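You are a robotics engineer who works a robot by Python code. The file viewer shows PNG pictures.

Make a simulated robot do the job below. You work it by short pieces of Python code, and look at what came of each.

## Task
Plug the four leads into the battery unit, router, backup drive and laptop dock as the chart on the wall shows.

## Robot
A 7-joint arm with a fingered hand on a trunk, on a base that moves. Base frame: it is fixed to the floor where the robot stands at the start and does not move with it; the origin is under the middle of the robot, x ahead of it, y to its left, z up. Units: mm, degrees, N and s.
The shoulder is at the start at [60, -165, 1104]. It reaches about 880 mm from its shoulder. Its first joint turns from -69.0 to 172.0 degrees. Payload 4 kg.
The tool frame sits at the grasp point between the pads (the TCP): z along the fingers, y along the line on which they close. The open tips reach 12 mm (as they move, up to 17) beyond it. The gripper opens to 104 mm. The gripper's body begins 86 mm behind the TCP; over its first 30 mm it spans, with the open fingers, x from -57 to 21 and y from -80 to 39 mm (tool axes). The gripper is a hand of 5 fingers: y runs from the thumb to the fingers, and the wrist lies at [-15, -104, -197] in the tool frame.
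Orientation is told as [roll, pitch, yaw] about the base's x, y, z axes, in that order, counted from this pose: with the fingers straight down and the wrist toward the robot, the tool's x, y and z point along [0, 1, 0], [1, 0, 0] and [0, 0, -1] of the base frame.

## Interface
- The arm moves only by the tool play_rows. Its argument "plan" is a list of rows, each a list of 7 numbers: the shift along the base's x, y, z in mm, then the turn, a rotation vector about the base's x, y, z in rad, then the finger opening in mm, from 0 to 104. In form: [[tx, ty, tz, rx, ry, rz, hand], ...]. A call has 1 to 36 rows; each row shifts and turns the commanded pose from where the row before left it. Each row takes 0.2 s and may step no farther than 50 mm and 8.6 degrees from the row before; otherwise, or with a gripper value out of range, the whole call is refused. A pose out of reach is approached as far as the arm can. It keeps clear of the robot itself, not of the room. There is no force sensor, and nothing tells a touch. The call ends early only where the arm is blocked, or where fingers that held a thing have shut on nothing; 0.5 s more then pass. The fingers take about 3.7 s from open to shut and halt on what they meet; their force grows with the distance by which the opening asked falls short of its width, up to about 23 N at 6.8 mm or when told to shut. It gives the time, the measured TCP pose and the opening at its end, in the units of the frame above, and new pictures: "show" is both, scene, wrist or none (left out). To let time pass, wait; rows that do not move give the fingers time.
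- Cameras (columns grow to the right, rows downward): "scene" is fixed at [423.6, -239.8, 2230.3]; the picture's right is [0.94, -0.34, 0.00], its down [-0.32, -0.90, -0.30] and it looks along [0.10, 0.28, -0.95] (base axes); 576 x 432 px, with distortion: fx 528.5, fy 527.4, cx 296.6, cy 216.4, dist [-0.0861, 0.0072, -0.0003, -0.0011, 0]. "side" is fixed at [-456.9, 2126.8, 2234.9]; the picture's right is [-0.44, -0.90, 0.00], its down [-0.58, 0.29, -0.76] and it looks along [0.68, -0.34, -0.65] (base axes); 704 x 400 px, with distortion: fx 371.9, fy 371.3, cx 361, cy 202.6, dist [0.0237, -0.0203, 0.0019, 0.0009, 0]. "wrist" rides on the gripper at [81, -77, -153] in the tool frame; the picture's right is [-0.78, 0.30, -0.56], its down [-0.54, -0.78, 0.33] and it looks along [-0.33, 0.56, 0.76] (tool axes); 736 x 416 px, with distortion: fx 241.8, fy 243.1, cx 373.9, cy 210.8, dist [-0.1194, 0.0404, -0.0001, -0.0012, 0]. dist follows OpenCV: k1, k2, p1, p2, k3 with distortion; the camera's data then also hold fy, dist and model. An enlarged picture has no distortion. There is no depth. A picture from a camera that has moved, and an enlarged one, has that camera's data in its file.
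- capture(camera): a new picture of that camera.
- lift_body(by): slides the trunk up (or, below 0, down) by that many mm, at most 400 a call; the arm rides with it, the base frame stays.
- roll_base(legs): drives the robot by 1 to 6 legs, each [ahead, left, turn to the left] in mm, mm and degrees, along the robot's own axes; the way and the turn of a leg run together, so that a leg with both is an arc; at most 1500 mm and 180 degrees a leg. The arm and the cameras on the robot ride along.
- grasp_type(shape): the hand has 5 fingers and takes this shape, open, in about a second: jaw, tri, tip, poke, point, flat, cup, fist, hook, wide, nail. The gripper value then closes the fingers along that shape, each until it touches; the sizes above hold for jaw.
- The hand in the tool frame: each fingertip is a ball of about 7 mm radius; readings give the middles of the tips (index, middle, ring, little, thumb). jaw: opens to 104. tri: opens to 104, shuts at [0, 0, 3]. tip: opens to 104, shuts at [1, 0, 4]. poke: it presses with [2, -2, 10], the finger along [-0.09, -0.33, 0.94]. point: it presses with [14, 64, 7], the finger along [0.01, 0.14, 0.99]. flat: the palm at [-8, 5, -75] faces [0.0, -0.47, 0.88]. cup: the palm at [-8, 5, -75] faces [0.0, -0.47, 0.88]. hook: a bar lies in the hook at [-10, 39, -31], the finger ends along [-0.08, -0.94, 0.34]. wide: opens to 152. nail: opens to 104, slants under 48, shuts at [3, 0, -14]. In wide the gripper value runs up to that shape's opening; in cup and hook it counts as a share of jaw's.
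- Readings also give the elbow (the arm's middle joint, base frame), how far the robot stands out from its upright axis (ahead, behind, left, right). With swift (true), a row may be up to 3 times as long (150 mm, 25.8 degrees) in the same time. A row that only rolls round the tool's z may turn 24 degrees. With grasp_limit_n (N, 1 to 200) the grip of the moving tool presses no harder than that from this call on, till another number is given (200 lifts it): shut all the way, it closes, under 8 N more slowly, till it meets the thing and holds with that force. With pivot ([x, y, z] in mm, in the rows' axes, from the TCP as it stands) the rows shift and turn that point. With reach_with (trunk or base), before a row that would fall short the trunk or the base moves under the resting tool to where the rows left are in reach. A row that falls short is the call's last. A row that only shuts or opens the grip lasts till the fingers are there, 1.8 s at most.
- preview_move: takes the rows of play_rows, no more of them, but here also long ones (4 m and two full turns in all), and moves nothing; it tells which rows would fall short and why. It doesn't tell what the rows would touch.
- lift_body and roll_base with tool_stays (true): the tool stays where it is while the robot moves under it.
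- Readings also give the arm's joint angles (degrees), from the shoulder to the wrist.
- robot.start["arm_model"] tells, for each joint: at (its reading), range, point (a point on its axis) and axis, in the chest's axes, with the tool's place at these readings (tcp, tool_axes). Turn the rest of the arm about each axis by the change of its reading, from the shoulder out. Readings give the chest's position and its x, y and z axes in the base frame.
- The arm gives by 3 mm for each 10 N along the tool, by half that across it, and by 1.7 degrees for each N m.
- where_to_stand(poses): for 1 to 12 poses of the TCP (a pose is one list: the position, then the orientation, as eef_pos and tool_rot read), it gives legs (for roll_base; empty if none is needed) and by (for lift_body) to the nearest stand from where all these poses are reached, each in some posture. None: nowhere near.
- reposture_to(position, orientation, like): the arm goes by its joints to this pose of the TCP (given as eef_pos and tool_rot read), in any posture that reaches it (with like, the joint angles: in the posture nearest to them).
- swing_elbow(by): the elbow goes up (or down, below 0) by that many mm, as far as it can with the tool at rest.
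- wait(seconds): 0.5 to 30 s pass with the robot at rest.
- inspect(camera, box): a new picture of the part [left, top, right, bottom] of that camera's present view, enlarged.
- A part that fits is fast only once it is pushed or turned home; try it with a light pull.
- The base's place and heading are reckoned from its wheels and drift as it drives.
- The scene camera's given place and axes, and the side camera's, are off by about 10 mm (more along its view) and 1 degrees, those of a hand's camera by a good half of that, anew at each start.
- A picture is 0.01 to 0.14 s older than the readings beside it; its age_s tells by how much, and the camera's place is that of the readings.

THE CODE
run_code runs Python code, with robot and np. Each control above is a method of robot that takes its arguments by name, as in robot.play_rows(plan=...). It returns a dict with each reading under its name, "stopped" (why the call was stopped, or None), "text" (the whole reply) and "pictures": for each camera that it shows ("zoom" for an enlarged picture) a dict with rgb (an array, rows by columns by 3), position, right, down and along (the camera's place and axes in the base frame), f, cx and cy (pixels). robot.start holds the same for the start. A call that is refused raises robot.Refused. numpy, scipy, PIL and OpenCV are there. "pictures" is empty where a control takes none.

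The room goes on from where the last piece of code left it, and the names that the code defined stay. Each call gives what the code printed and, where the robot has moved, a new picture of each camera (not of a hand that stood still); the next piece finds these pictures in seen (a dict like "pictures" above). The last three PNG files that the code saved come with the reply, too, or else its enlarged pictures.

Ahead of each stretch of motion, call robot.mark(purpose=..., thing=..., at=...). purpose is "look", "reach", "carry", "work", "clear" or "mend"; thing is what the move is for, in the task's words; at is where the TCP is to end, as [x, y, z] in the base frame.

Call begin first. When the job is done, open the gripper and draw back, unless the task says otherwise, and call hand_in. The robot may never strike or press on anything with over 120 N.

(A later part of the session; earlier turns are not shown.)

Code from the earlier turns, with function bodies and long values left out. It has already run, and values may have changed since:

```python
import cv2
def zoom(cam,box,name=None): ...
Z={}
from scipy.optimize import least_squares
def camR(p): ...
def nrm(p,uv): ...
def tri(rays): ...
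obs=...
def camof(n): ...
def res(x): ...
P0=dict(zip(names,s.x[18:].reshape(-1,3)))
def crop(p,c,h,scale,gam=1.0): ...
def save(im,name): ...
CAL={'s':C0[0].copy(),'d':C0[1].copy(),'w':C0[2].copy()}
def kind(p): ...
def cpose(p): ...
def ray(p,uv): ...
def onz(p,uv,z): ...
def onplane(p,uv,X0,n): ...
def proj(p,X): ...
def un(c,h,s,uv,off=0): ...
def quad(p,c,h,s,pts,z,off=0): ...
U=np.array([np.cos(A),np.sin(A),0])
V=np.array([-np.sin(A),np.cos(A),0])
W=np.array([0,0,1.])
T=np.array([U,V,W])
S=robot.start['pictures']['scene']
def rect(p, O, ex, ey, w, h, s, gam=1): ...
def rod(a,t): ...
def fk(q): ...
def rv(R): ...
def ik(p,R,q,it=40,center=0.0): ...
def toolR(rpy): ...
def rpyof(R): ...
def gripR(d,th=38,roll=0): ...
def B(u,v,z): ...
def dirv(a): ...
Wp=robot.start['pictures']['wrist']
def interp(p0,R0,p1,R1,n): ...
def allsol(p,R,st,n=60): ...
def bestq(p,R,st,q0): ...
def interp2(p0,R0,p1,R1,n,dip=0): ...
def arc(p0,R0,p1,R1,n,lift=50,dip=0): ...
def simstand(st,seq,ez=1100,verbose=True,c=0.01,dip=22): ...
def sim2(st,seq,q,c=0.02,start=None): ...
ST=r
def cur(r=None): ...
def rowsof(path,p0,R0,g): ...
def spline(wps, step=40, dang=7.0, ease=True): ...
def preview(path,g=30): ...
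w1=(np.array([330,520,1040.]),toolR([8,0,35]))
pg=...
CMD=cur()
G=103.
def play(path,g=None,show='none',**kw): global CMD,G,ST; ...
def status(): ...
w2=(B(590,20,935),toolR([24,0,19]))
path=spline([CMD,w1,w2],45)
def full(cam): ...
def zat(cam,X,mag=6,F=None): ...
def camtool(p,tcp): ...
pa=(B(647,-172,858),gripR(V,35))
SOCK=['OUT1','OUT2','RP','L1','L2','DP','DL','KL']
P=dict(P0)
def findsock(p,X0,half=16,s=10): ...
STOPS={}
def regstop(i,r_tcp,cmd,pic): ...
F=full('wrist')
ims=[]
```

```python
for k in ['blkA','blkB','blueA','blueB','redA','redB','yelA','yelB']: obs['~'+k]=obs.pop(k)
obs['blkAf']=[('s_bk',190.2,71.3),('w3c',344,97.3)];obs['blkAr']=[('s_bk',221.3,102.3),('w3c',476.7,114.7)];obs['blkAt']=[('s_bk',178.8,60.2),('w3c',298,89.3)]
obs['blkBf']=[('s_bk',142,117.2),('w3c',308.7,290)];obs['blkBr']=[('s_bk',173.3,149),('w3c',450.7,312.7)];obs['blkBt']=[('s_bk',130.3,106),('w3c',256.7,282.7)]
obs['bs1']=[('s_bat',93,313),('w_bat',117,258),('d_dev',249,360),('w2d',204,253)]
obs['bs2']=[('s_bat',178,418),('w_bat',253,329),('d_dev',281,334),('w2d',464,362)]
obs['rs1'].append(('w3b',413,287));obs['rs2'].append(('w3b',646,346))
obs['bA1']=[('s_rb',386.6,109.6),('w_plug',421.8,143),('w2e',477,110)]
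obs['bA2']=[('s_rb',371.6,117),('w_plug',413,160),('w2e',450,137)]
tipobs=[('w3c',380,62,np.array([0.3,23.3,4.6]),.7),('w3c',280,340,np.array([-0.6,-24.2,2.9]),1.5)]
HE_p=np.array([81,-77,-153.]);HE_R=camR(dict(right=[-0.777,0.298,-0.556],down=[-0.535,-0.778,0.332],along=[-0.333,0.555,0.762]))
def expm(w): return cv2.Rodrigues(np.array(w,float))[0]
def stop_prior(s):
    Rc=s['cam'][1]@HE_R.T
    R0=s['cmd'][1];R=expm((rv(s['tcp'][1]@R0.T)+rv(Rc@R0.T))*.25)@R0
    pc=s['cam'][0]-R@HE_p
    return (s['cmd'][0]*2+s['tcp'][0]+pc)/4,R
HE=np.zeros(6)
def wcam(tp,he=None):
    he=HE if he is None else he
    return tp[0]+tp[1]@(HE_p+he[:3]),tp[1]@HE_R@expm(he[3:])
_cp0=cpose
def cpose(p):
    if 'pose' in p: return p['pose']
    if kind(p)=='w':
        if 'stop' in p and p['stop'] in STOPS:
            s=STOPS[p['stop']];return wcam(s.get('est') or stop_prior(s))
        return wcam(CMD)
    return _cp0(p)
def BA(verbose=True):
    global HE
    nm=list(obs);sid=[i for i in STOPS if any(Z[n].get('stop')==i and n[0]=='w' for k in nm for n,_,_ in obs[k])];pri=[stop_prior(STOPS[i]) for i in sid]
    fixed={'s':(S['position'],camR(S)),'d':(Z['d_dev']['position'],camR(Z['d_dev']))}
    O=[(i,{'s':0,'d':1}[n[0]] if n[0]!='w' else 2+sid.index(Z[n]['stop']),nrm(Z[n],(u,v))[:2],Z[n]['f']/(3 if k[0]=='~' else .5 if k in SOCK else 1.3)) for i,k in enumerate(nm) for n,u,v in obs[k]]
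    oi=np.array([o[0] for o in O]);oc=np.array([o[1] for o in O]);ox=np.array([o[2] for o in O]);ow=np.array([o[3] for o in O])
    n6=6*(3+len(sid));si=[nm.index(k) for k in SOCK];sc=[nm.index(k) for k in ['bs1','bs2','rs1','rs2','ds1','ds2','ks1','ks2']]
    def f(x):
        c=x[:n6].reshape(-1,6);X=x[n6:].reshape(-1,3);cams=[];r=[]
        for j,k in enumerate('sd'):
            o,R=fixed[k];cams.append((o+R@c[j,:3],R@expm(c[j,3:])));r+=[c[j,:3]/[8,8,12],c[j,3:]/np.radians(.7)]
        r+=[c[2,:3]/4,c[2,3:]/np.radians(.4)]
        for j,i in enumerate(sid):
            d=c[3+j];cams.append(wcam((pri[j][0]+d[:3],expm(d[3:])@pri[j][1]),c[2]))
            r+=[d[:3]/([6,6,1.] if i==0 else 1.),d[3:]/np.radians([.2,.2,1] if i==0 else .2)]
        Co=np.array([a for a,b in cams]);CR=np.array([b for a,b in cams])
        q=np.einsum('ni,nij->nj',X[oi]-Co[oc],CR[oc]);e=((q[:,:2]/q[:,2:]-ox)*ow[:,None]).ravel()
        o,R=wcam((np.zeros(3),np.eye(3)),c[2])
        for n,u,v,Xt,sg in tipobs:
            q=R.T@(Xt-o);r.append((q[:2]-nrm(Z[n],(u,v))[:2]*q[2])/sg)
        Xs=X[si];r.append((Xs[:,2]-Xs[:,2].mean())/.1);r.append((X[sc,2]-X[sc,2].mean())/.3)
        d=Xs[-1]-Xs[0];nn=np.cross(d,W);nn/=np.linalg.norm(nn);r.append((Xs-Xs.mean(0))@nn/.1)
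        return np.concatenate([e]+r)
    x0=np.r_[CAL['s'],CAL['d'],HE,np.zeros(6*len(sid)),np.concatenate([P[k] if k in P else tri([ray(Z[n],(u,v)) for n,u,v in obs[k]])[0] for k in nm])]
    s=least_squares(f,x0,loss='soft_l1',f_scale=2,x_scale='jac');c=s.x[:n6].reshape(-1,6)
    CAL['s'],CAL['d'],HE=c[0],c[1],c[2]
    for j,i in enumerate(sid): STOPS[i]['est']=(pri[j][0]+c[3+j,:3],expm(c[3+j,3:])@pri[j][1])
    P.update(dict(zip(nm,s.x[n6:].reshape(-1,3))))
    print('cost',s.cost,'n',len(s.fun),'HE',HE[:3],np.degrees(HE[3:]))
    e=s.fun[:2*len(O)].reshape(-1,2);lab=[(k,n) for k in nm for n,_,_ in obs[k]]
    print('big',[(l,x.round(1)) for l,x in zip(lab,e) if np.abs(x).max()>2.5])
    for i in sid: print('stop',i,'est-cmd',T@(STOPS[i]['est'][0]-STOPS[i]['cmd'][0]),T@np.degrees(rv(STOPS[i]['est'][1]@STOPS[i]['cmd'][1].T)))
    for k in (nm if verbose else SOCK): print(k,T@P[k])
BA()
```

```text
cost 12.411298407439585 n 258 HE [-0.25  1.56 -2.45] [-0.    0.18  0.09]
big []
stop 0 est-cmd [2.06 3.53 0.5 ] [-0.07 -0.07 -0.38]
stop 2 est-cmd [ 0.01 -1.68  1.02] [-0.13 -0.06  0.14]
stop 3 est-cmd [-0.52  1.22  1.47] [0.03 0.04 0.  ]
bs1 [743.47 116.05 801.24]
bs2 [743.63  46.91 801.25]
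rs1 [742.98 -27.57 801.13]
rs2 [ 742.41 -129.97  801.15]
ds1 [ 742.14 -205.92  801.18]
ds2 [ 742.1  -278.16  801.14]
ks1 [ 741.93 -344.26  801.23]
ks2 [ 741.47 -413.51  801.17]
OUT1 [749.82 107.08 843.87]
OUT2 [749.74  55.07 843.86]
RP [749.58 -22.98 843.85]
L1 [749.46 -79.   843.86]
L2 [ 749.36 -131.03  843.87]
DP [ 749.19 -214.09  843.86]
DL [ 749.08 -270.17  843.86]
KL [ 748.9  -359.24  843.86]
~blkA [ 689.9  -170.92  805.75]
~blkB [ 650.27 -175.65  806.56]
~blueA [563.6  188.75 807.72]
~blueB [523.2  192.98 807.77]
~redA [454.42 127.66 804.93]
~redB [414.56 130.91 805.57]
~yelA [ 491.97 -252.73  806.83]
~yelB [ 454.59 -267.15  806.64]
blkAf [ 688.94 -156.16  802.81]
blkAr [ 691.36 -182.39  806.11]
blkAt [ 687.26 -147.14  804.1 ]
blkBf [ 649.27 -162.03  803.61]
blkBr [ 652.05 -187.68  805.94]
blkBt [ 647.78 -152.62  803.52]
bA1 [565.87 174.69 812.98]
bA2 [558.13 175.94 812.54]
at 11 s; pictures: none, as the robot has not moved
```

```python
ZT=799.0
f_=onz(Z['s_bk'],(142,117.2),ZT+5.5);r_=onz(Z['s_bk'],(173.3,149),ZT+5.5)
f2=onz(Z['w3c'],(308.7,290),ZT+5.5);r2=onz(Z['w3c'],(450.7,312.7),ZT+5.5)
print(T@f_,T@r_,T@f2,T@r2)
def unit(v): return v/np.linalg.norm(v)
d=unit(f_-r_+f2-r2);gp=(f_+f2)/2-15*d;gp[2]=ZT+6.6
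Rg=gripR(d,35,-2);pg=(gp-Rg@np.array([0,-.3,3.7]),Rg)
robot.mark(purpose='reach',thing='black lead',at=[float(x) for x in pg[0]])
play(spline([CMD,(pg[0]+W*20,Rg),pg],18),24)
Z['w4a']=zat('wrist',gp,4);save(crop(Z['w4a'],(368,208),(368,208),1.5,.7),'a.png')
Z['d4']=zat('side',gp,6);save(crop(Z['d4'],(352,198),(120,80),4,.7),'b.png')
def locate(keys,reg=None,mag=6):
    # measure sockets with the wrist camera at this stop
    F=full('wrist');out={};ims=[]
    for k in keys:
        p=zat('wrist',P[k],mag,F);uv,im=findsock(p,P[k]);ims.append(cv2.resize(im,(200,200)))
        if uv is not None: out[k]=(p,uv);print(k,T@(onplane(p,uv,P[k],U)-P[k]))
    if reg is not None:
        regstop(reg,cur(),CMD,F)
        for k,(p,uv) in out.items(): n='w%d%s'%(reg,k);p['stop']=reg;Z[n]=p;obs[k].append((n,*uv))
    return out,np.hstack(ims)
o,im=locate(['OUT1','OUT2','RP','L1','L2'],4);save(im,'c.png')
```

```text
[ 649.07 -162.15  804.5 ] [ 652.28 -187.64  804.5 ] [ 648.96 -162.16  804.5 ] [ 652.57 -187.63  804.5 ]
t 11.9 uvz [ 651.4  -179.14  812.2 ] err [-0.08 -0.04  3.56] rot err [ 0.21 -0.07  0.  ] gap 20.0 idx [0.9, 17.9, 3.6] thumb [0.9, -15.2, 1.6]
  q [131.2, 113.9, -132.7, 74.5, 123.0, -54.4, -21.1] elbow [ 244. -262. 1013.] chest [3.0, 186.2, 1104.0] [0.9, 188.4, 42.8]
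   ["joints allow a turn about the tool's z of: [160.0, -30.0]"]
OUT1 [-0.    3.46 -5.56]
OUT2 [ 0.    2.78 -5.25]
RP [ 0.    1.78 -4.66]
L1 [-0.    1.09 -4.21]
L2 [ 0.    0.58 -3.77]
at 12 s; pictures: scene, wrist, side, a.png, b.png, c.png
```

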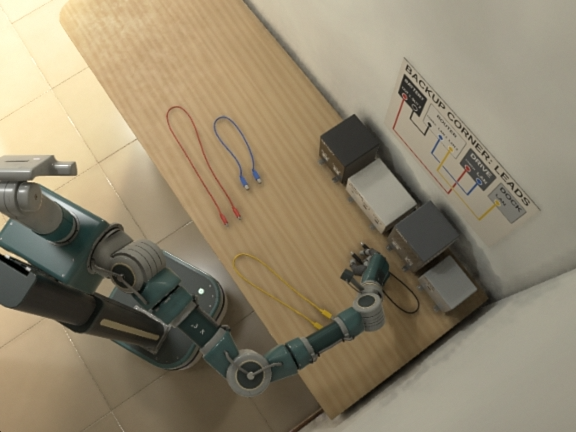

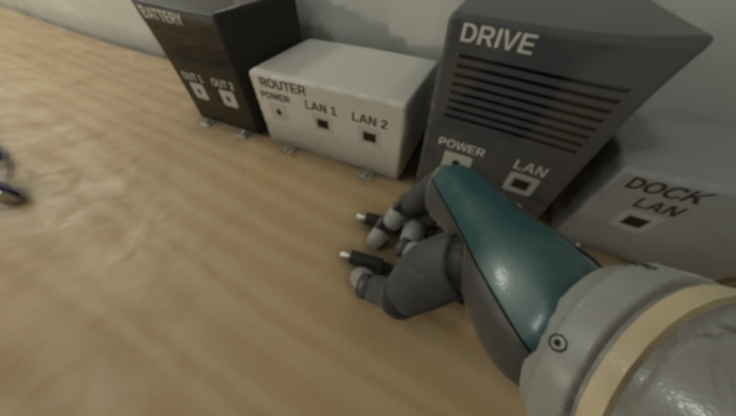

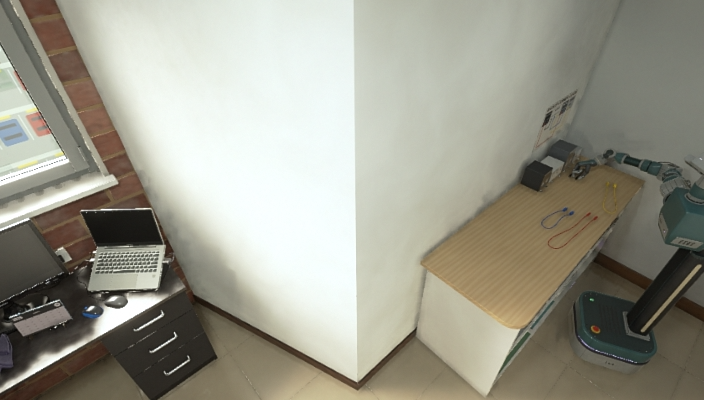

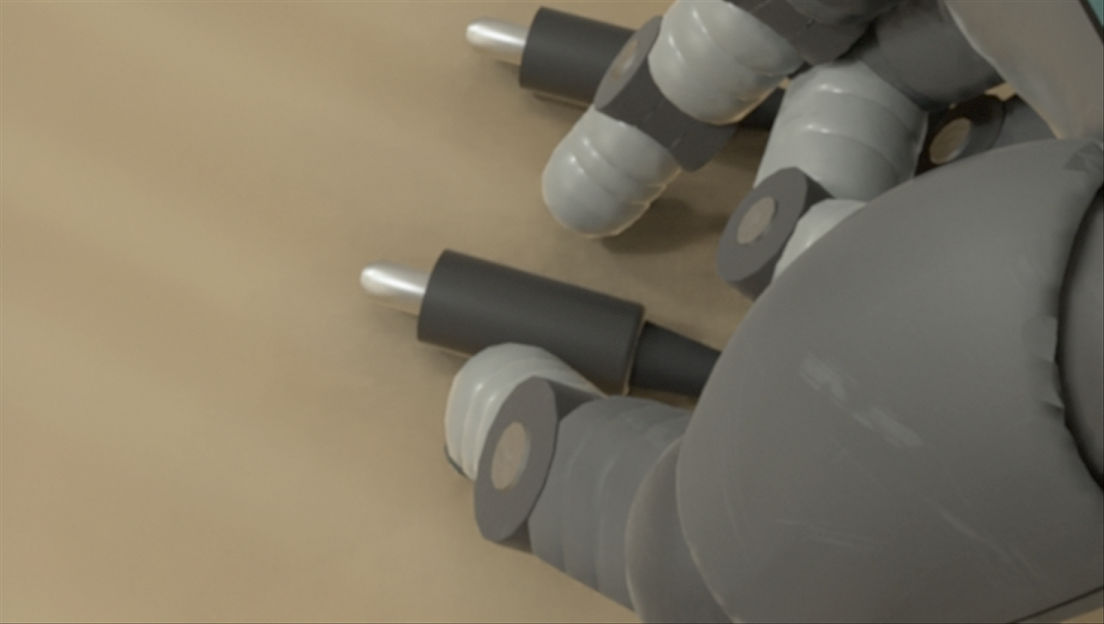

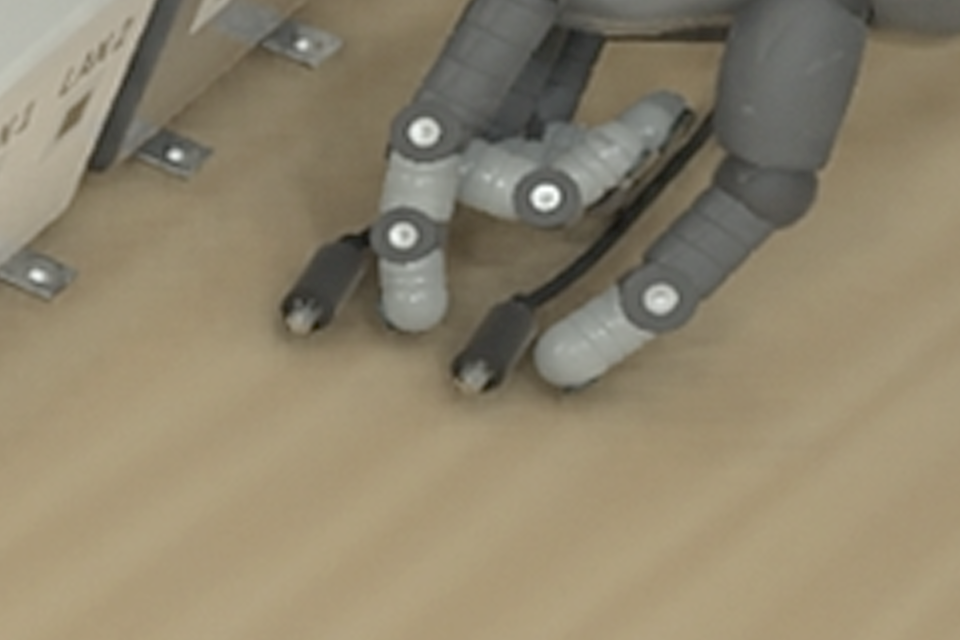

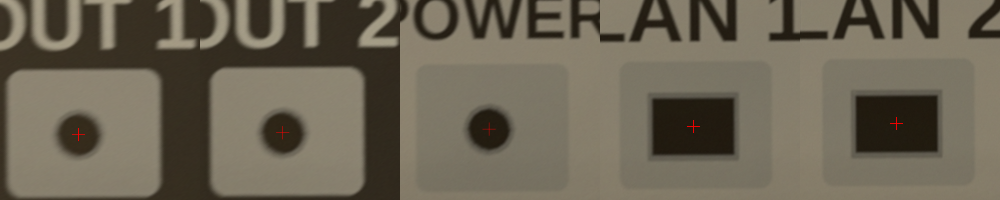

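```python
o,im=locate(['DL','KL'],4)
STOPS[4]['cmd']=((cur()[0]+STOPS[4]['cam'][0]-CMD[1]@HE_p)/2,cur()[1]);print(T@STOPS[4]['cmd'][0])
Z['w4a']['stop']=4;Z['d_4']=Z['d4']
obs['blkBt']+=[('w4a',360/1.5,277/1.5),('d_4',232+471/4,118+383/4)];obs['blkBf'].append(('w4a',431/1.5,295/1.5));obs['blkBr'].append(('w4a',634/1.5,353/1.5))
obs['blkAt']+=[('w4a',466/1.5,32/1.5),('d_4',232+299/4,118+324/4)];obs['blkAf'].append(('w4a',531/1.5,48/1.5))
tipobs.append(('w4a',596/1.5,185/1.5,np.array([0.9,17.9,3.6]),.7))
BA()
print(ST['text'])
Z['w4b']=zat('wrist',P['rs2']+W*5,4);Z['w4b']['stop']=4
save(rect(Z['w4b'],B(749.4,-125,815),-V,W,40,25,12),'a.png')
def overlay(p,pts,circ=(),scale=1.5,gam=.7,c=None,h=None):
    H,Wd=p['rgb'].shape[:2];c=c if c is not None else (Wd/2,H/2);h=h if h is not None else (Wd/2,H/2)
    im=crop(p,c,h,scale,gam).copy();o=np.array(c)-np.array(h)
    for X in pts:
        uv=(proj(p,X)[0]-o)*scale;cv2.drawMarker(im,(int(round(uv[0])),int(round(uv[1]))),(255,0,0),0,9,1)
    for X,rr in circ:
        uv=(proj(p,X)[0]-o)*scale;oc,R=cpose(p);cv2.circle(im,(int(uv[0]),int(uv[1])),int(rr*p['f']*scale/((X-oc)@R[:,2])),(0,255,0),1)
    return im
tp=STOPS[4]['est'];tips=np.array(ST['fingertips'])@tp[1].T+tp[0];print(tips@T.T)
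save(overlay(Z['d4'],[P['blkBt'],P['blkBf'],P['blkBr']],[(t,7) for t in tips],6,c=(352,198),h=(90,60)),'b.png')
```

```text
DL [-0.   -0.55 -2.79]
KL [-0.   -1.   -2.09]
[ 651.8  -178.98  811.85]
cost 19.699017254496518 n 294 HE [-0.27  1.75 -2.11] [0.08 0.2  0.14]
big []
stop 0 est-cmd [1.84 3.61 0.45] [-0.09 -0.03 -0.42]
stop 2 est-cmd [-0.33 -1.94  1.25] [-0.14 -0.05  0.14]
stop 3 est-cmd [-0.99  1.26  2.04] [-0.01  0.11  0.02]
stop 4 est-cmd [ 0.85  0.27 -0.76] [ 0.09 -0.15 -0.07]
bs1 [743.39 115.89 802.01]
bs2 [743.48  46.86 802.01]
rs1 [742.77 -27.56 801.89]
rs2 [ 742.13 -129.82  801.91]
ds1 [ 741.8  -205.68  801.95]
ds2 [ 741.7  -277.82  801.9 ]
ks1 [ 741.48 -343.85  801.99]
ks2 [ 740.97 -413.01  801.93]
OUT1 [749.71 106.91 844.56]
OUT2 [749.59  54.97 844.53]
RP [749.38 -23.   844.52]
L1 [749.24 -78.97 844.52]
L2 [ 749.11 -130.92  844.56]
DP [ 748.88 -213.87  844.54]
DL [ 748.73 -269.89  844.54]
KL [ 748.51 -358.75  844.55]
~blkA [ 689.65 -170.67  806.46]
~blkB [ 650.05 -175.37  807.25]
~blueA [563.71 188.64 808.42]
~blueB [523.34 192.9  808.48]
~redA [454.6  127.71 805.72]
~redB [414.79 131.   806.37]
~yelA [ 491.87 -252.26  807.67]
~yelB [ 454.52 -266.63  807.5 ]
blkAf [ 687.3  -156.31  806.55]
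blkAr [ 691.07 -182.14  807.  ]
blkAt [ 686.22 -147.04  806.37]
blkBf [ 647.34 -162.35  809.32]
blkBr [ 651.43 -187.35  807.8 ]
blkBt [ 646.64 -152.71  807.17]
bA1 [566.13 174.6  813.45]
bA2 [558.4  175.86 813.  ]
t: 11.9
eef_pos: [675.4, 15.6, 812.2]
tool_rot: [35.2, -2.1, 24.3]
finger_gap: 20.0
shape: tip
fingertips: [[0.9, 17.9, 3.6], [-8.8, -4.0, -47.2], [-25.0, -6.6, -56.7], [-36.3, -7.9, -62.1], [0.9, -15.2, 1.6]]
joint angles: [131.2, 113.9, -132.7, 74.5, 123.0, -54.4, -21.1]
elbow: [309.1, -181.2, 1013.4]
joints allow a turn about the tool's z of: [160.0, -30.0]
trunk travel left (down, up): [-599.0, 311.0]
robot x, y, heading: [0.9, 188.4, 42.8]
stands out: [415.0, 240.0, 240.0, 730.0]
chest position: [3.0, 186.2, 1104.0]
chest axes: [[0.7323, 0.681, -0.0003], [-0.681, 0.7323, 0.0043], [0.0032, -0.003, 1.0]]
[[ 670.11 -173.56  809.38]
 [ 651.9  -213.54  844.37]
 [ 651.83 -232.42  842.67]
 [ 652.24 -244.82  840.51]
 [ 637.41 -179.05  809.71]]
at 12 s; pictures: a.png, b.png
```

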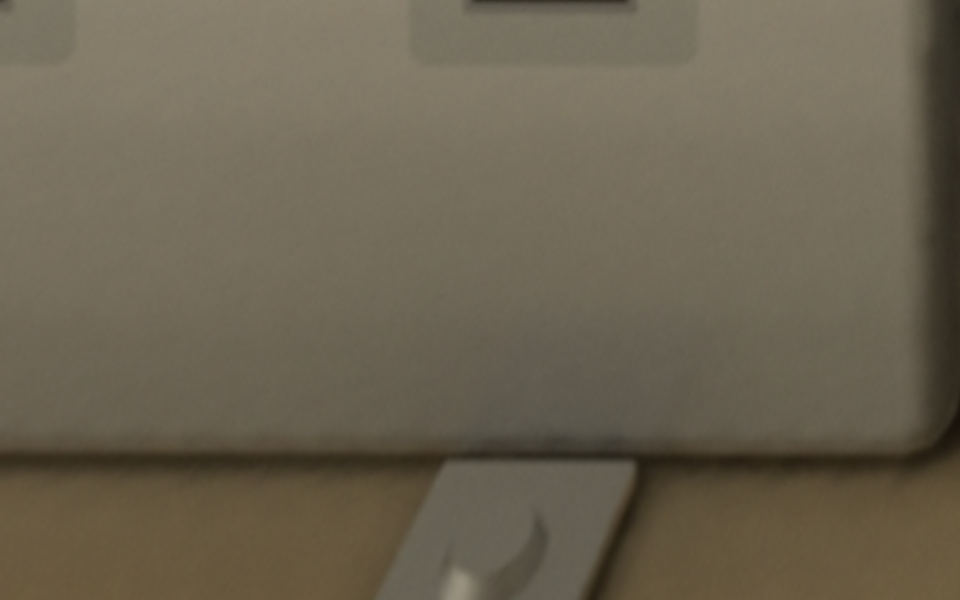

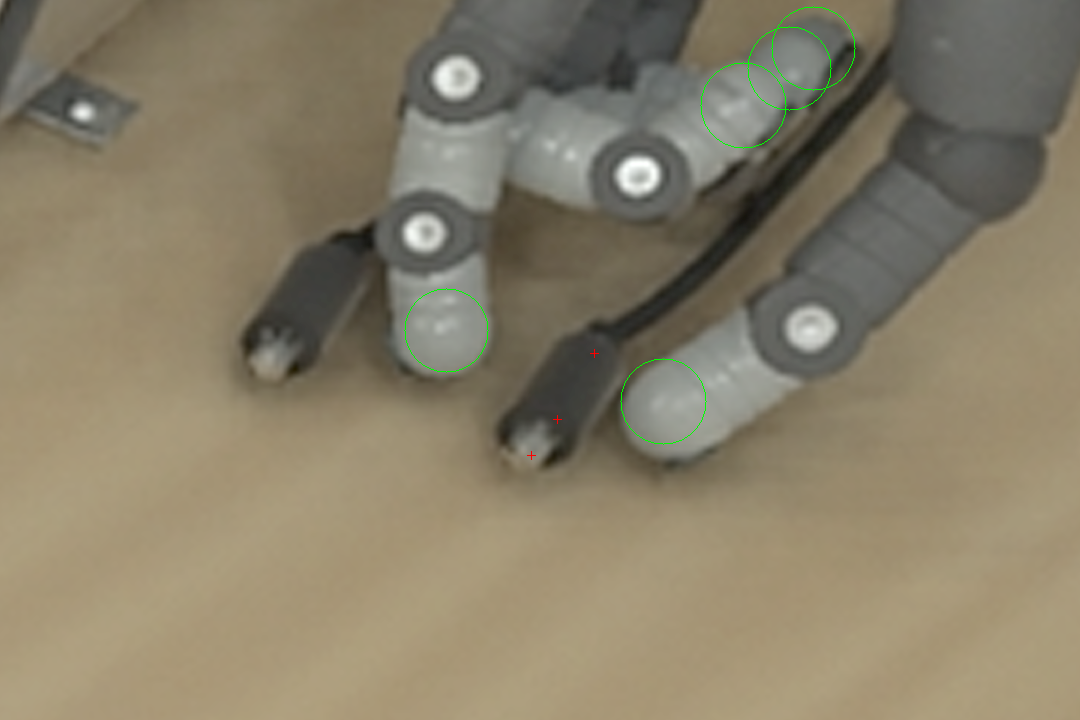

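```python
ZT=800.3
pp=(CMD[0]+W*2-U*1.2,CMD[1])
play([pp,pp,pp],[20,0,0])
Z['w5a']=zat('wrist',gp,4);save(crop(Z['w5a'],(368,208),(368,208),1.5,.7),'a.png')
Z['d5']=zat('side',gp,6);save(crop(Z['d5'],(352,198),(90,60),6,.7),'b.png')
```

```text
t 14.1 uvz [ 650.44 -178.85  815.1 ] err [0.16 0.24 4.46] rot err [ 0.36 -0.46  0.01] gap 2.7 idx [2.6, 4.5, 2.7] thumb [2.7, -6.5, 1.8]
  q [130.6, 114.1, -131.8, 75.0, 122.8, -54.7, -20.8] elbow [ 244. -262. 1011.] chest [2.4, 185.2, 1104.4] [0.9, 188.4, 42.8]
   ["joints allow a turn about the tool's z of: [160.0, -30.0]"]
at 14 s; pictures: scene, wrist, side, a.png, b.png
```

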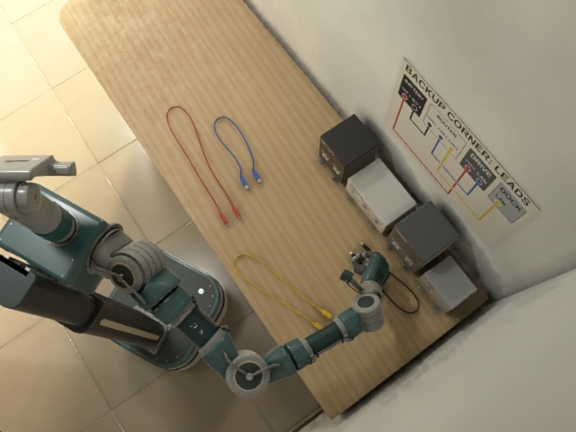

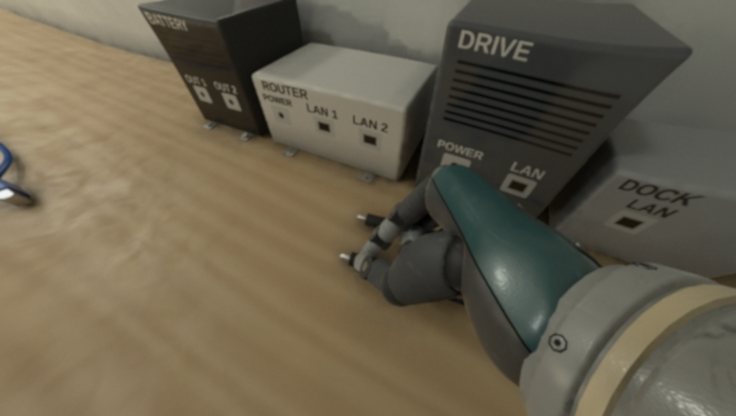

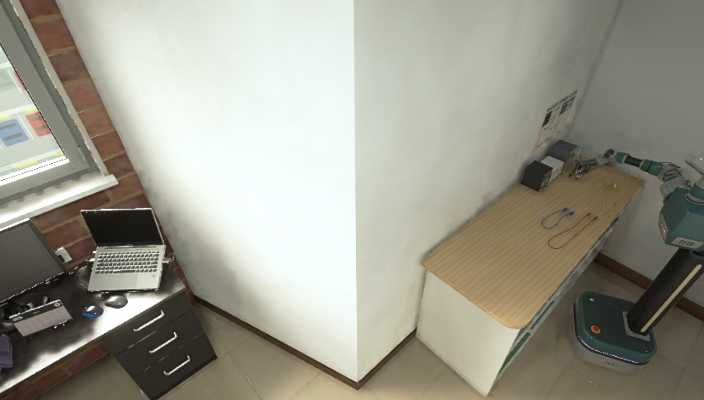

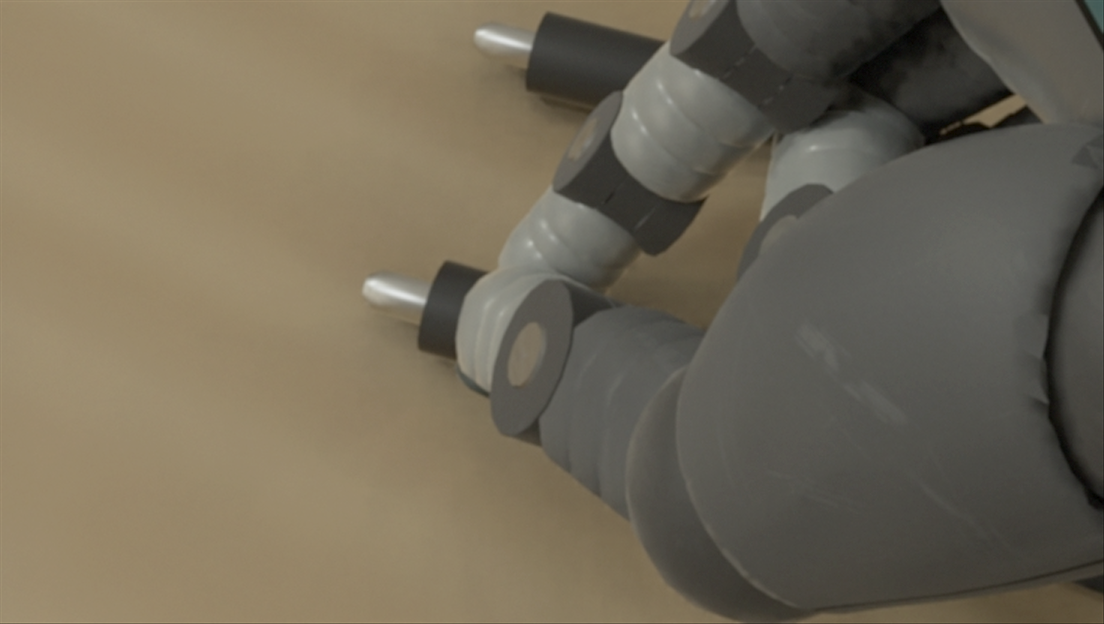

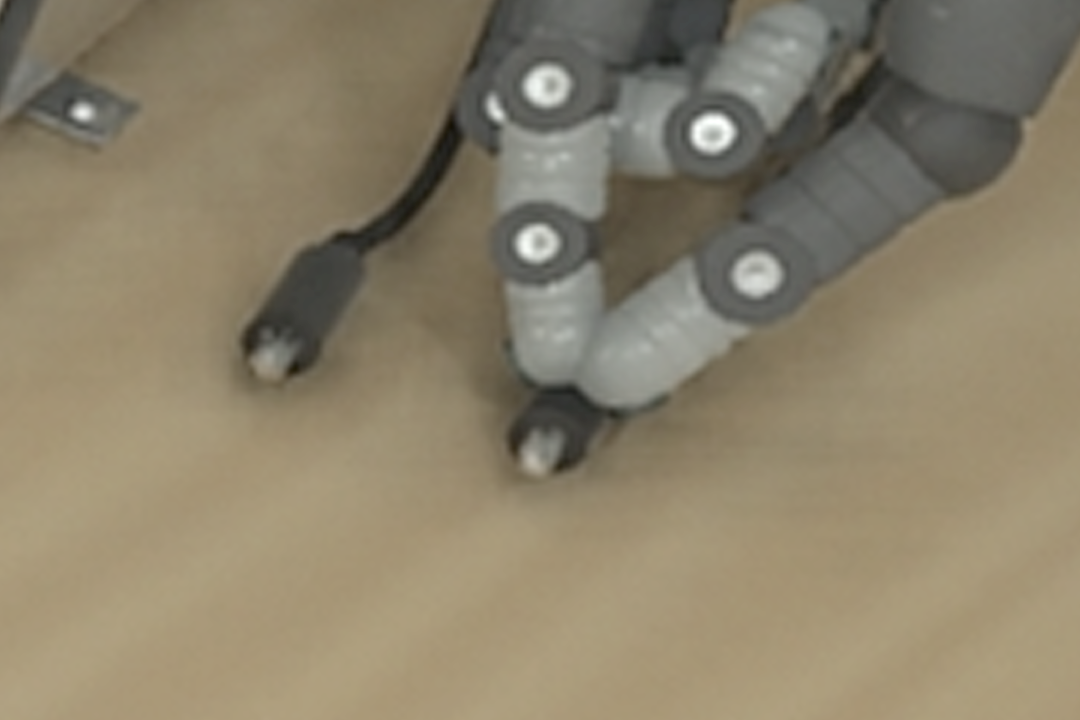

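```python
Rg=gripR(d,28,0)
hov=(gp+W*22-Rg@np.array([3,0,-4]),Rg)
robot.mark(purpose='mend',thing='black lead',at=[float(x) for x in hov[0]])
play(spline([CMD,hov],15),20)
ST=robot.grasp_type(shape='nail');G=104;print(ST['fingertips'])
play([CMD,CMD],24)
print(ST['fingertips'])
Z['w6a']=zat('wrist',CMD[0]+Rg@[0,0,-5],3.5);save(crop(Z['w6a'],(368,208),(368,208),1.5,.7),'a.png')
Z['d6']=zat('side',CMD[0],6)
tips=np.array(ST['fingertips'])@CMD[1].T+CMD[0];print(tips@T.T)
save(overlay(Z['d6'],[],[(t,7) for t in tips],6,c=(352,198),h=(90,60)),'b.png')
save(rect(Z['d6'],CMD[0]+Rg@[2,0,-30],-Rg[:,1],-Rg[:,2],60,45,8,.7),'c.png')
```

```text
t 15.0 uvz [ 651.22 -178.67  822.9 ] err [ 0.12 -0.89  0.24] rot err [ 0.11 -0.09  0.1 ] gap 20.3 idx [1.3, 15.3, 4.3] thumb [0.4, -18.6, 1.8]
  q [123.8, 112.6, -125.8, 80.4, 114.3, -52.6, -13.8] elbow [ 240. -268. 1031.] chest [3.4, 186.0, 1103.7] [0.9, 188.4, 42.8]
   ["joints allow a turn about the tool's z of: [170.0, -40.0]"]
[[-0.2, 56.3, 1.7], [-7.7, -4.6, -47.3], [-25.3, -7.1, -55.6], [-37.2, -8.2, -62.1], [0.9, -58.8, 2.5]]
t 18.2 uvz [ 651.51 -178.76  822.9 ] err [ 0.41 -0.97  0.24] rot err [ 0.11 -0.09  0.1 ] gap 24.3 idx [2.0, 18.3, -14.6] thumb [1.6, -20.2, -15.6]
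  q [123.8, 112.6, -125.8, 80.4, 114.3, -52.6, -13.9] elbow [ 240. -268. 1031.] chest [3.6, 186.0, 1103.8] [0.9, 188.4, 42.8]
   ["joints allow a turn about the tool's z of: [170.0, -40.0]"]
[[2.0, 18.3, -14.6], [-9.0, -4.2, -47.0], [-25.3, -6.3, -55.0], [-36.2, -8.3, -62.0], [1.6, -20.2, -15.6]]
[[ 669.92 -180.41  836.49]
 [ 650.91 -208.09  859.93]
 [ 651.23 -226.35  859.34]
 [ 650.96 -239.42  860.41]
 [ 631.87 -186.32  837.18]]
at 18 s; pictures: scene, wrist, side, a.png, b.png, c.png
```

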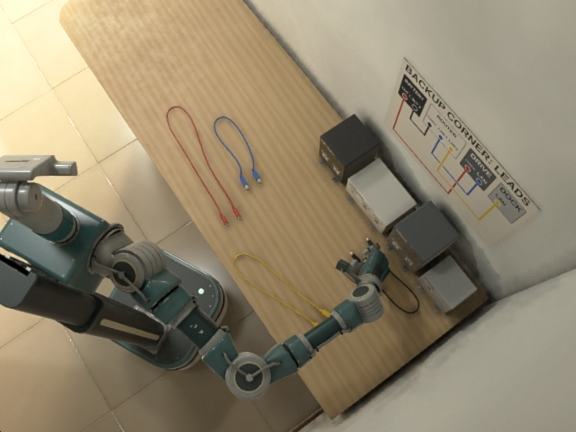

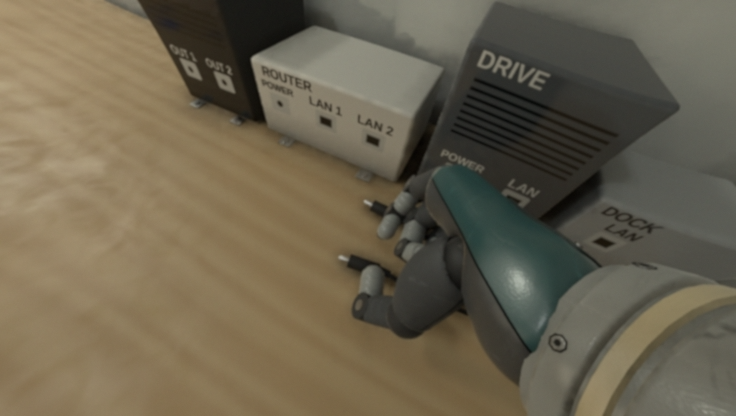

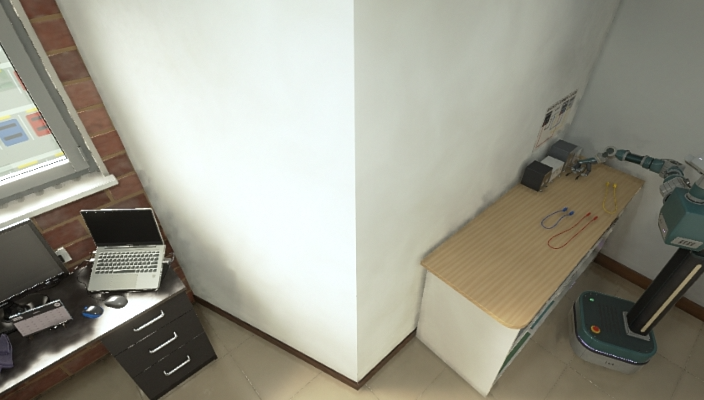

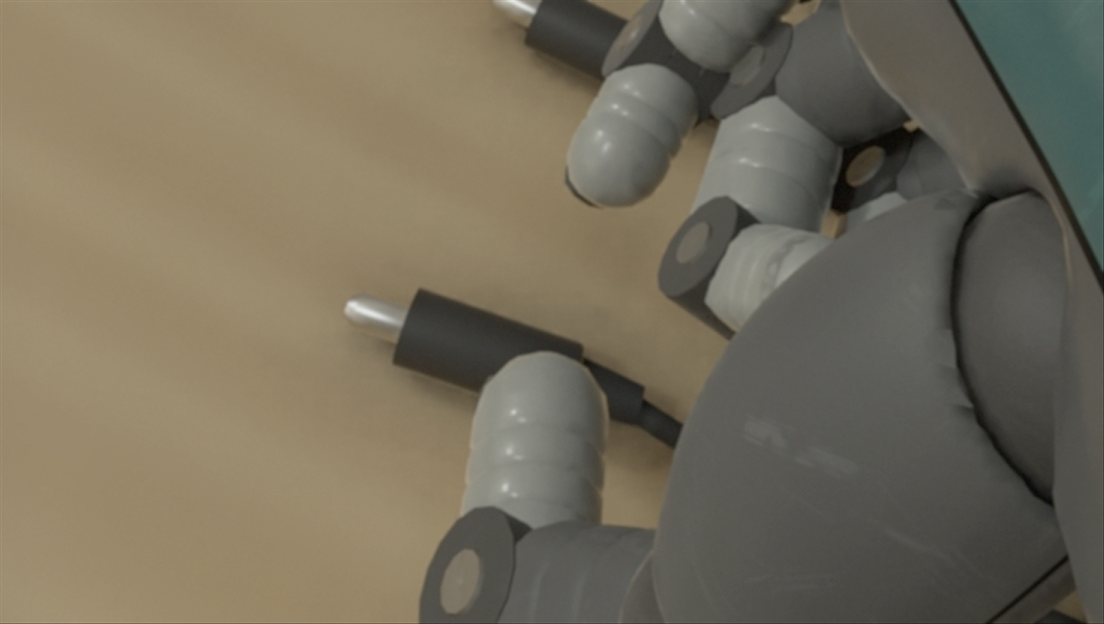

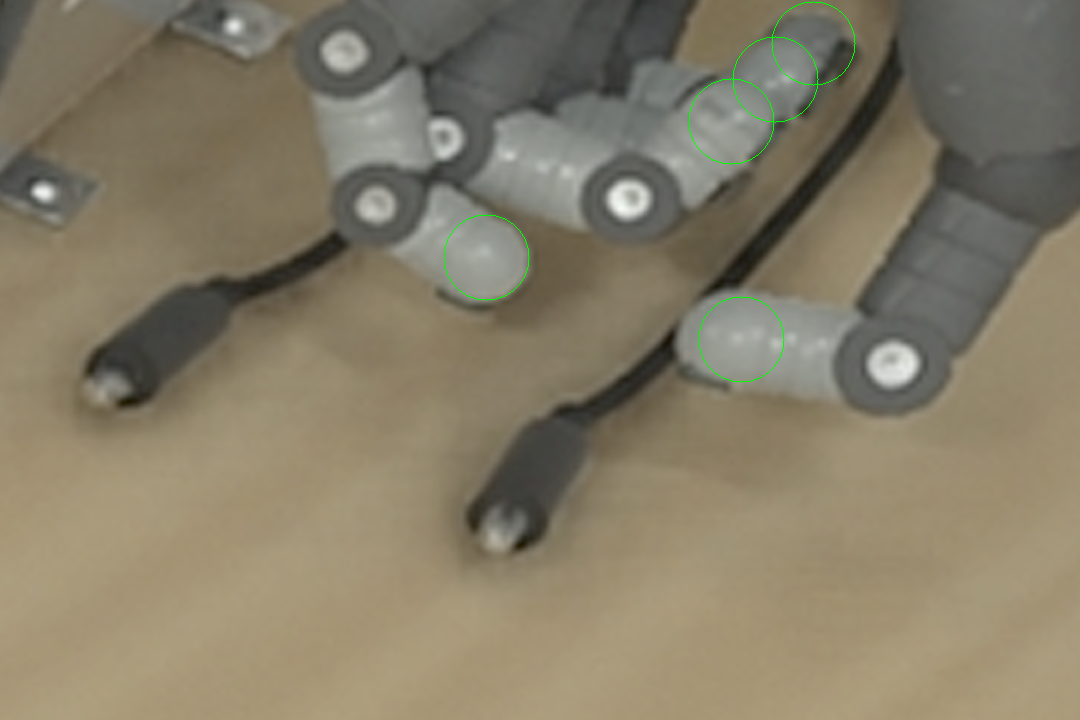

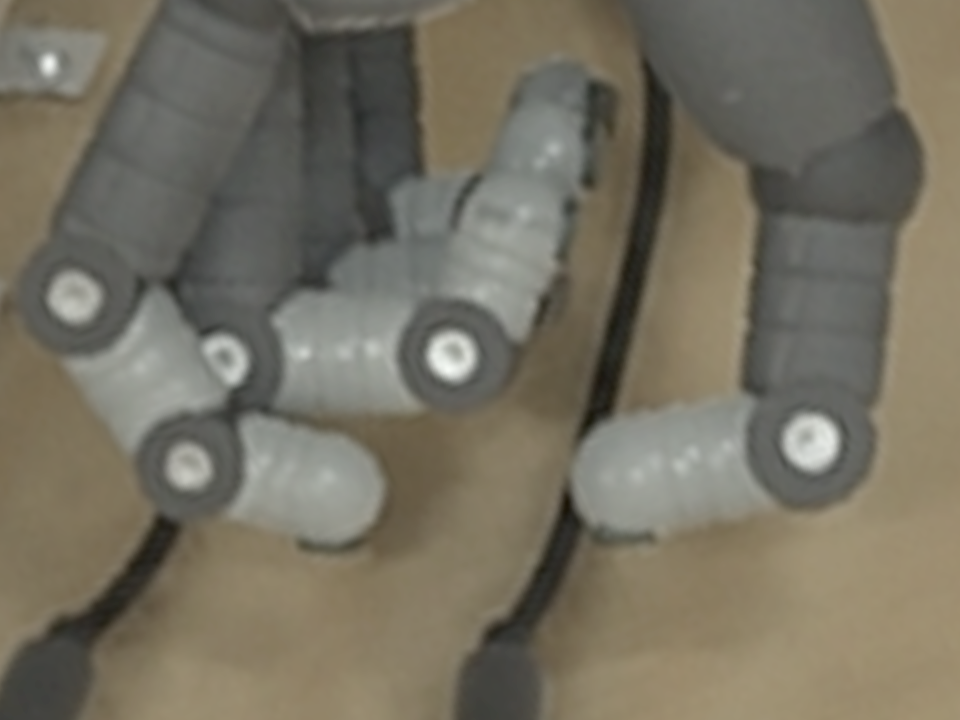

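```python
def fitpose(out,prior=None,sp=1.5,sr=.25):
    # tool pose from socket sightings
    pr=prior or ((CMD[0]+cur()[0])/2,expm(.5*rv(cur()[1]@CMD[1].T))@CMD[1])
    def f(x):
        o,R=wcam((pr[0]+x[:3],expm(x[3:])@pr[1]));r=[x[:3]/sp,x[3:]/np.radians(sr)]
        for k,(p,uv) in out.items():
            q=R.T@(P[k]-o);r.append((q[:2]-nrm(p,uv)[:2]*q[2])/.12)
        return np.concatenate(r)
    s=least_squares(f,np.zeros(6),x_scale='jac');x=s.x;tp=(pr[0]+x[:3],expm(x[3:])@pr[1])
    print('fit cost %.1f est-cmd'%s.cost,T@(tp[0]-CMD[0]),T@np.degrees(rv(tp[1]@CMD[1].T)));return tp
o,im=locate(['OUT1','RP','L2','KL'],6);tp=fitpose(o);Z['w6a']['pose']=wcam(tp)
f_=onz(Z['w6a'],(407/1.5,328/1.5),ZT+5.5);t_=onz(Z['w6a'],(345/1.5,307/1.5),ZT+5.5);e_=onz(Z['w6a'],(640/1.5,405/1.5),ZT+5.5)
print(T@t_,T@f_,T@e_)
d=unit(t_-e_);gp=f_-16*d;gp[2]=ZT+8;print(T@d,T@gp)
NP=np.array([2.2,-0.3,-14.8])
Rg=gripR(d,28,-1.5);pg=(gp-Rg@NP-Rg[:,1]*1.0,Rg)
robot.mark(purpose='reach',thing='black lead',at=[float(x) for x in pg[0]])
play(spline([CMD,(pg[0]+W*14,Rg),pg],9),18)
def looks(X,mw=4,hs=(90,60),ss=6,third=None):
    a=zat('wrist',X,mw);save(crop(a,(368,208),(368,208),1.5,.7),'a.png')
    b=zat('side',X,6);c=zat('scene',X,6)
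    save(crop(b,(352,198),hs,ss,.7),'b.png');save(crop(c,(288,217),(120,90),4,.7),'c.png')
    return a,b,c
a,b,c=looks(gp)
o,im=locate(['OUT1','RP','L2','KL']);tp=fitpose(o);print((np.array(ST['fingertips'])@tp[1].T+tp[0])@T.T)
```

```text
OUT1 [-0.    0.57 -0.79]
RP [-0.    0.87 -0.37]
L2 [-0.    0.96 -0.1 ]
KL [0.   0.12 0.54]
fit cost 0.5 est-cmd [ 0.38 -0.92 -0.4 ] [ 0.26 -0.02  0.11]
[ 645.85 -152.29  805.8 ] [ 647.21 -161.89  805.8 ] [ 652.53 -197.39  805.8 ]
[-0.15  0.99  0.  ] [ 649.55 -177.72  808.3 ]
t 19.6 uvz [ 648.84 -175.14  795.1 ] err [ 0.34 -2.32  0.91] rot err [0.07 0.21 0.18] gap 17.6 idx [3.4, 17.6, -14.5] thumb [3.7, -16.4, -15.1]
  q [126.1, 113.4, -131.6, 79.8, 116.8, -49.0, -18.6] elbow [ 241. -267. 1022.] chest [3.5, 186.0, 1103.8] [0.9, 188.4, 42.8]
   ["joints allow a turn about the tool's z of: [170.0, -40.0]"]
OUT1 [-0.    0.35 -0.5 ]
RP [ 0.    1.13 -0.46]
L2 [-0.    1.26 -0.41]
KL [ 0.    0.36 -0.37]
fit cost 0.2 est-cmd [ 0.23 -1.4   0.38] [0.14 0.11 0.17]
[[ 666.35 -175.44  809.39]
 [ 647.89 -204.41  832.41]
 [ 648.81 -223.01  830.96]
 [ 648.93 -235.96  831.77]
 [ 632.72 -180.54  809.22]]
at 20 s; pictures: scene, wrist, side, a.png, b.png, c.png
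```

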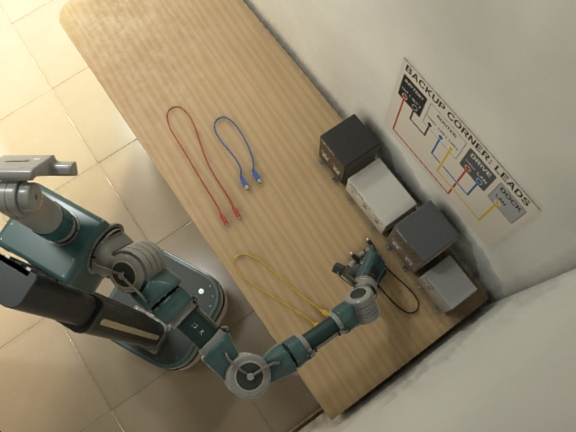

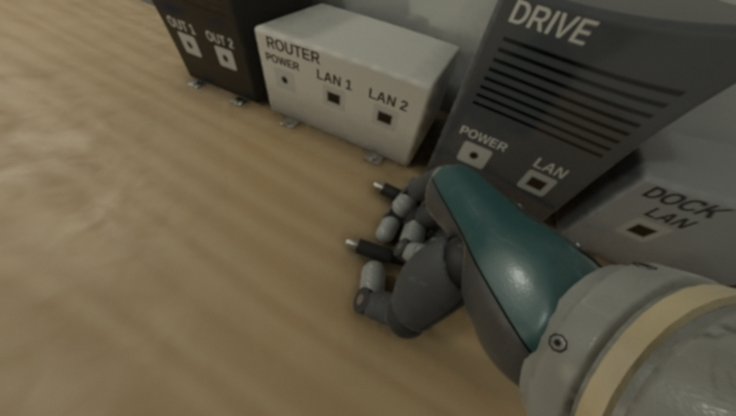

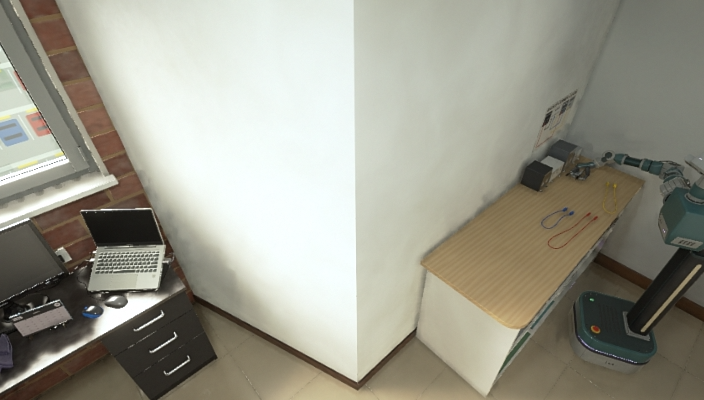

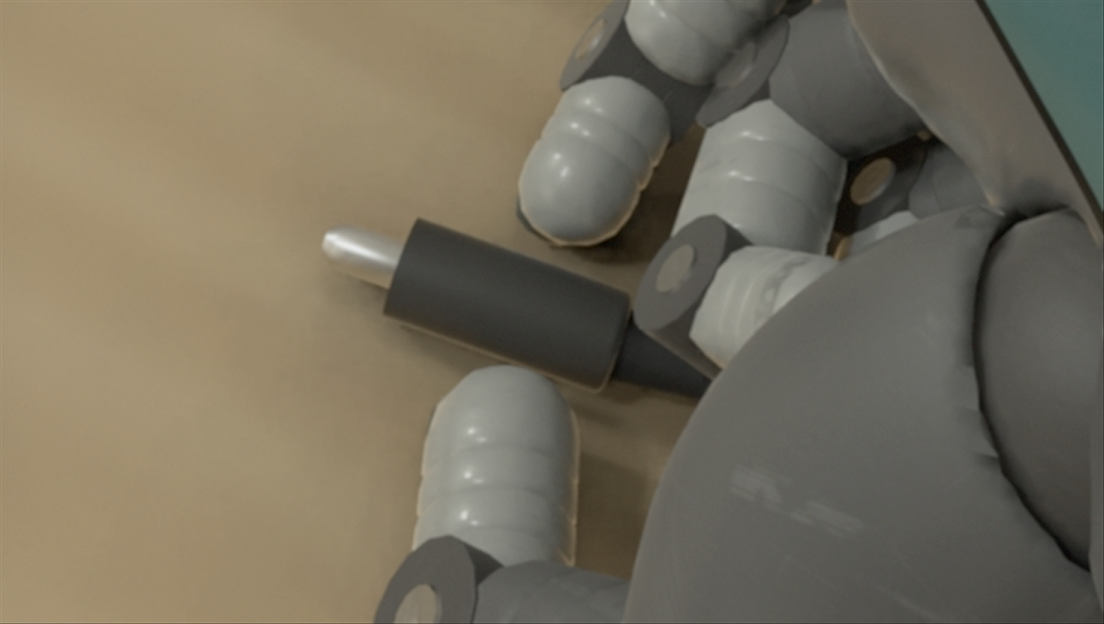

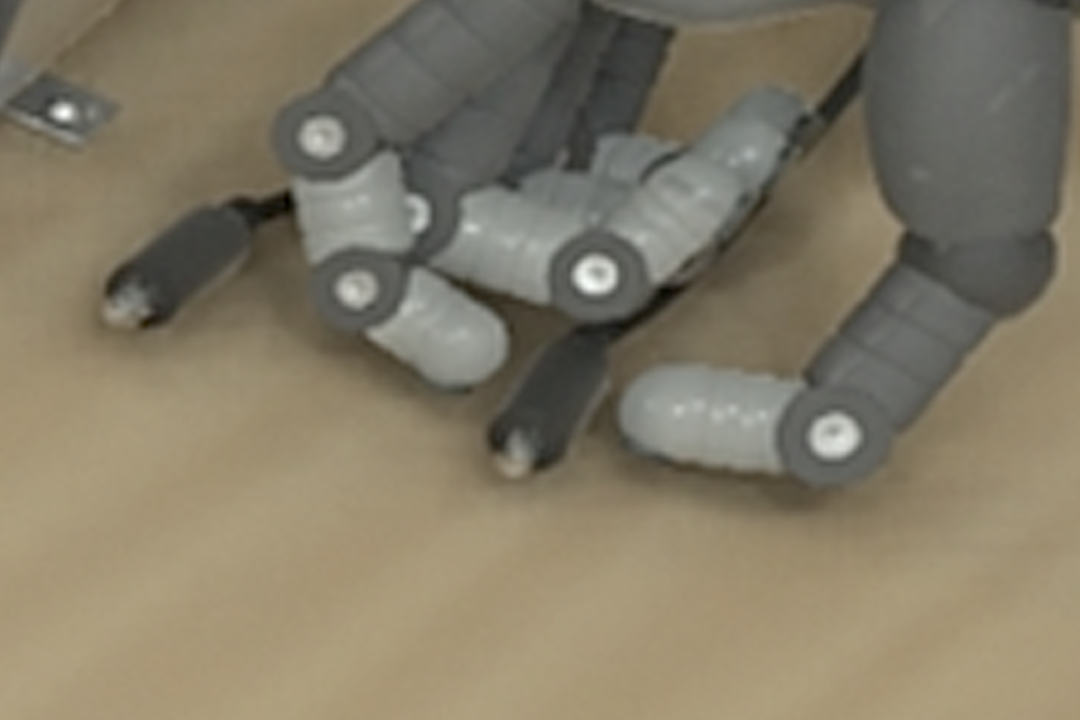

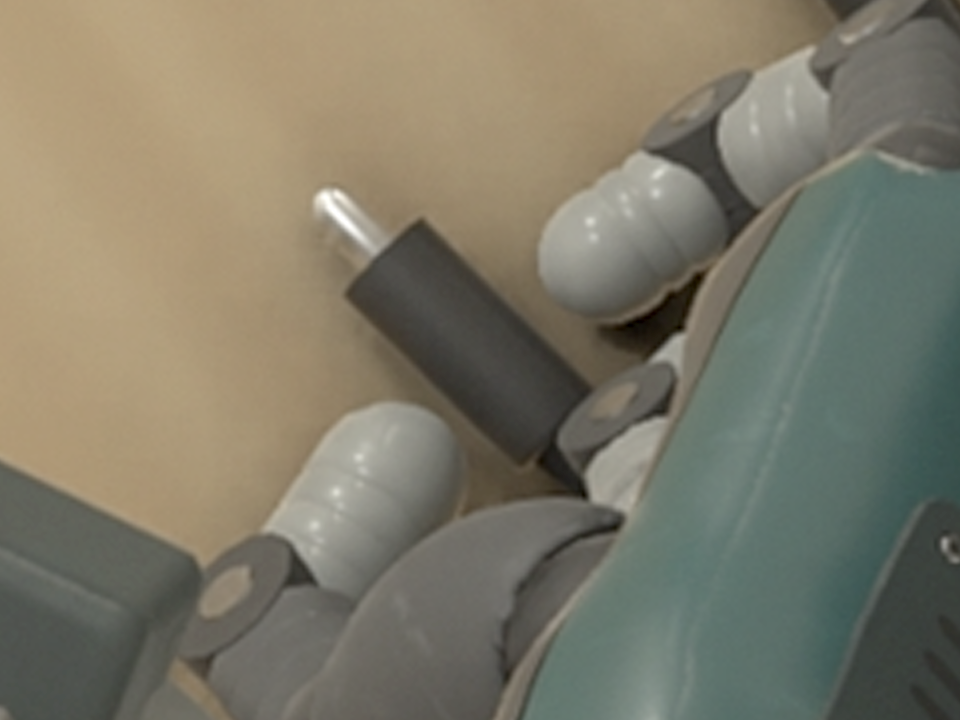

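```python
play([CMD,CMD],0,grasp_limit_n=5)
a,b,c=looks(gp)
```

```text
t 21.1 uvz [ 648.74 -175.11  795.  ] err [ 0.25 -2.29  0.81] rot err [0.07 0.21 0.08] gap 7.3 idx [3.7, 9.9, -13.6] thumb [1.9, -13.1, -15.7]
  q [126.0, 113.4, -131.6, 79.9, 116.8, -48.9, -18.6] elbow [ 241. -267. 1022.] chest [3.6, 186.0, 1103.8] [0.9, 188.4, 42.8]
   ["joints allow a turn about the tool's z of: [170.0, -40.0]"]
at 21 s; pictures: scene, wrist, side, a.png, b.png, c.png
```

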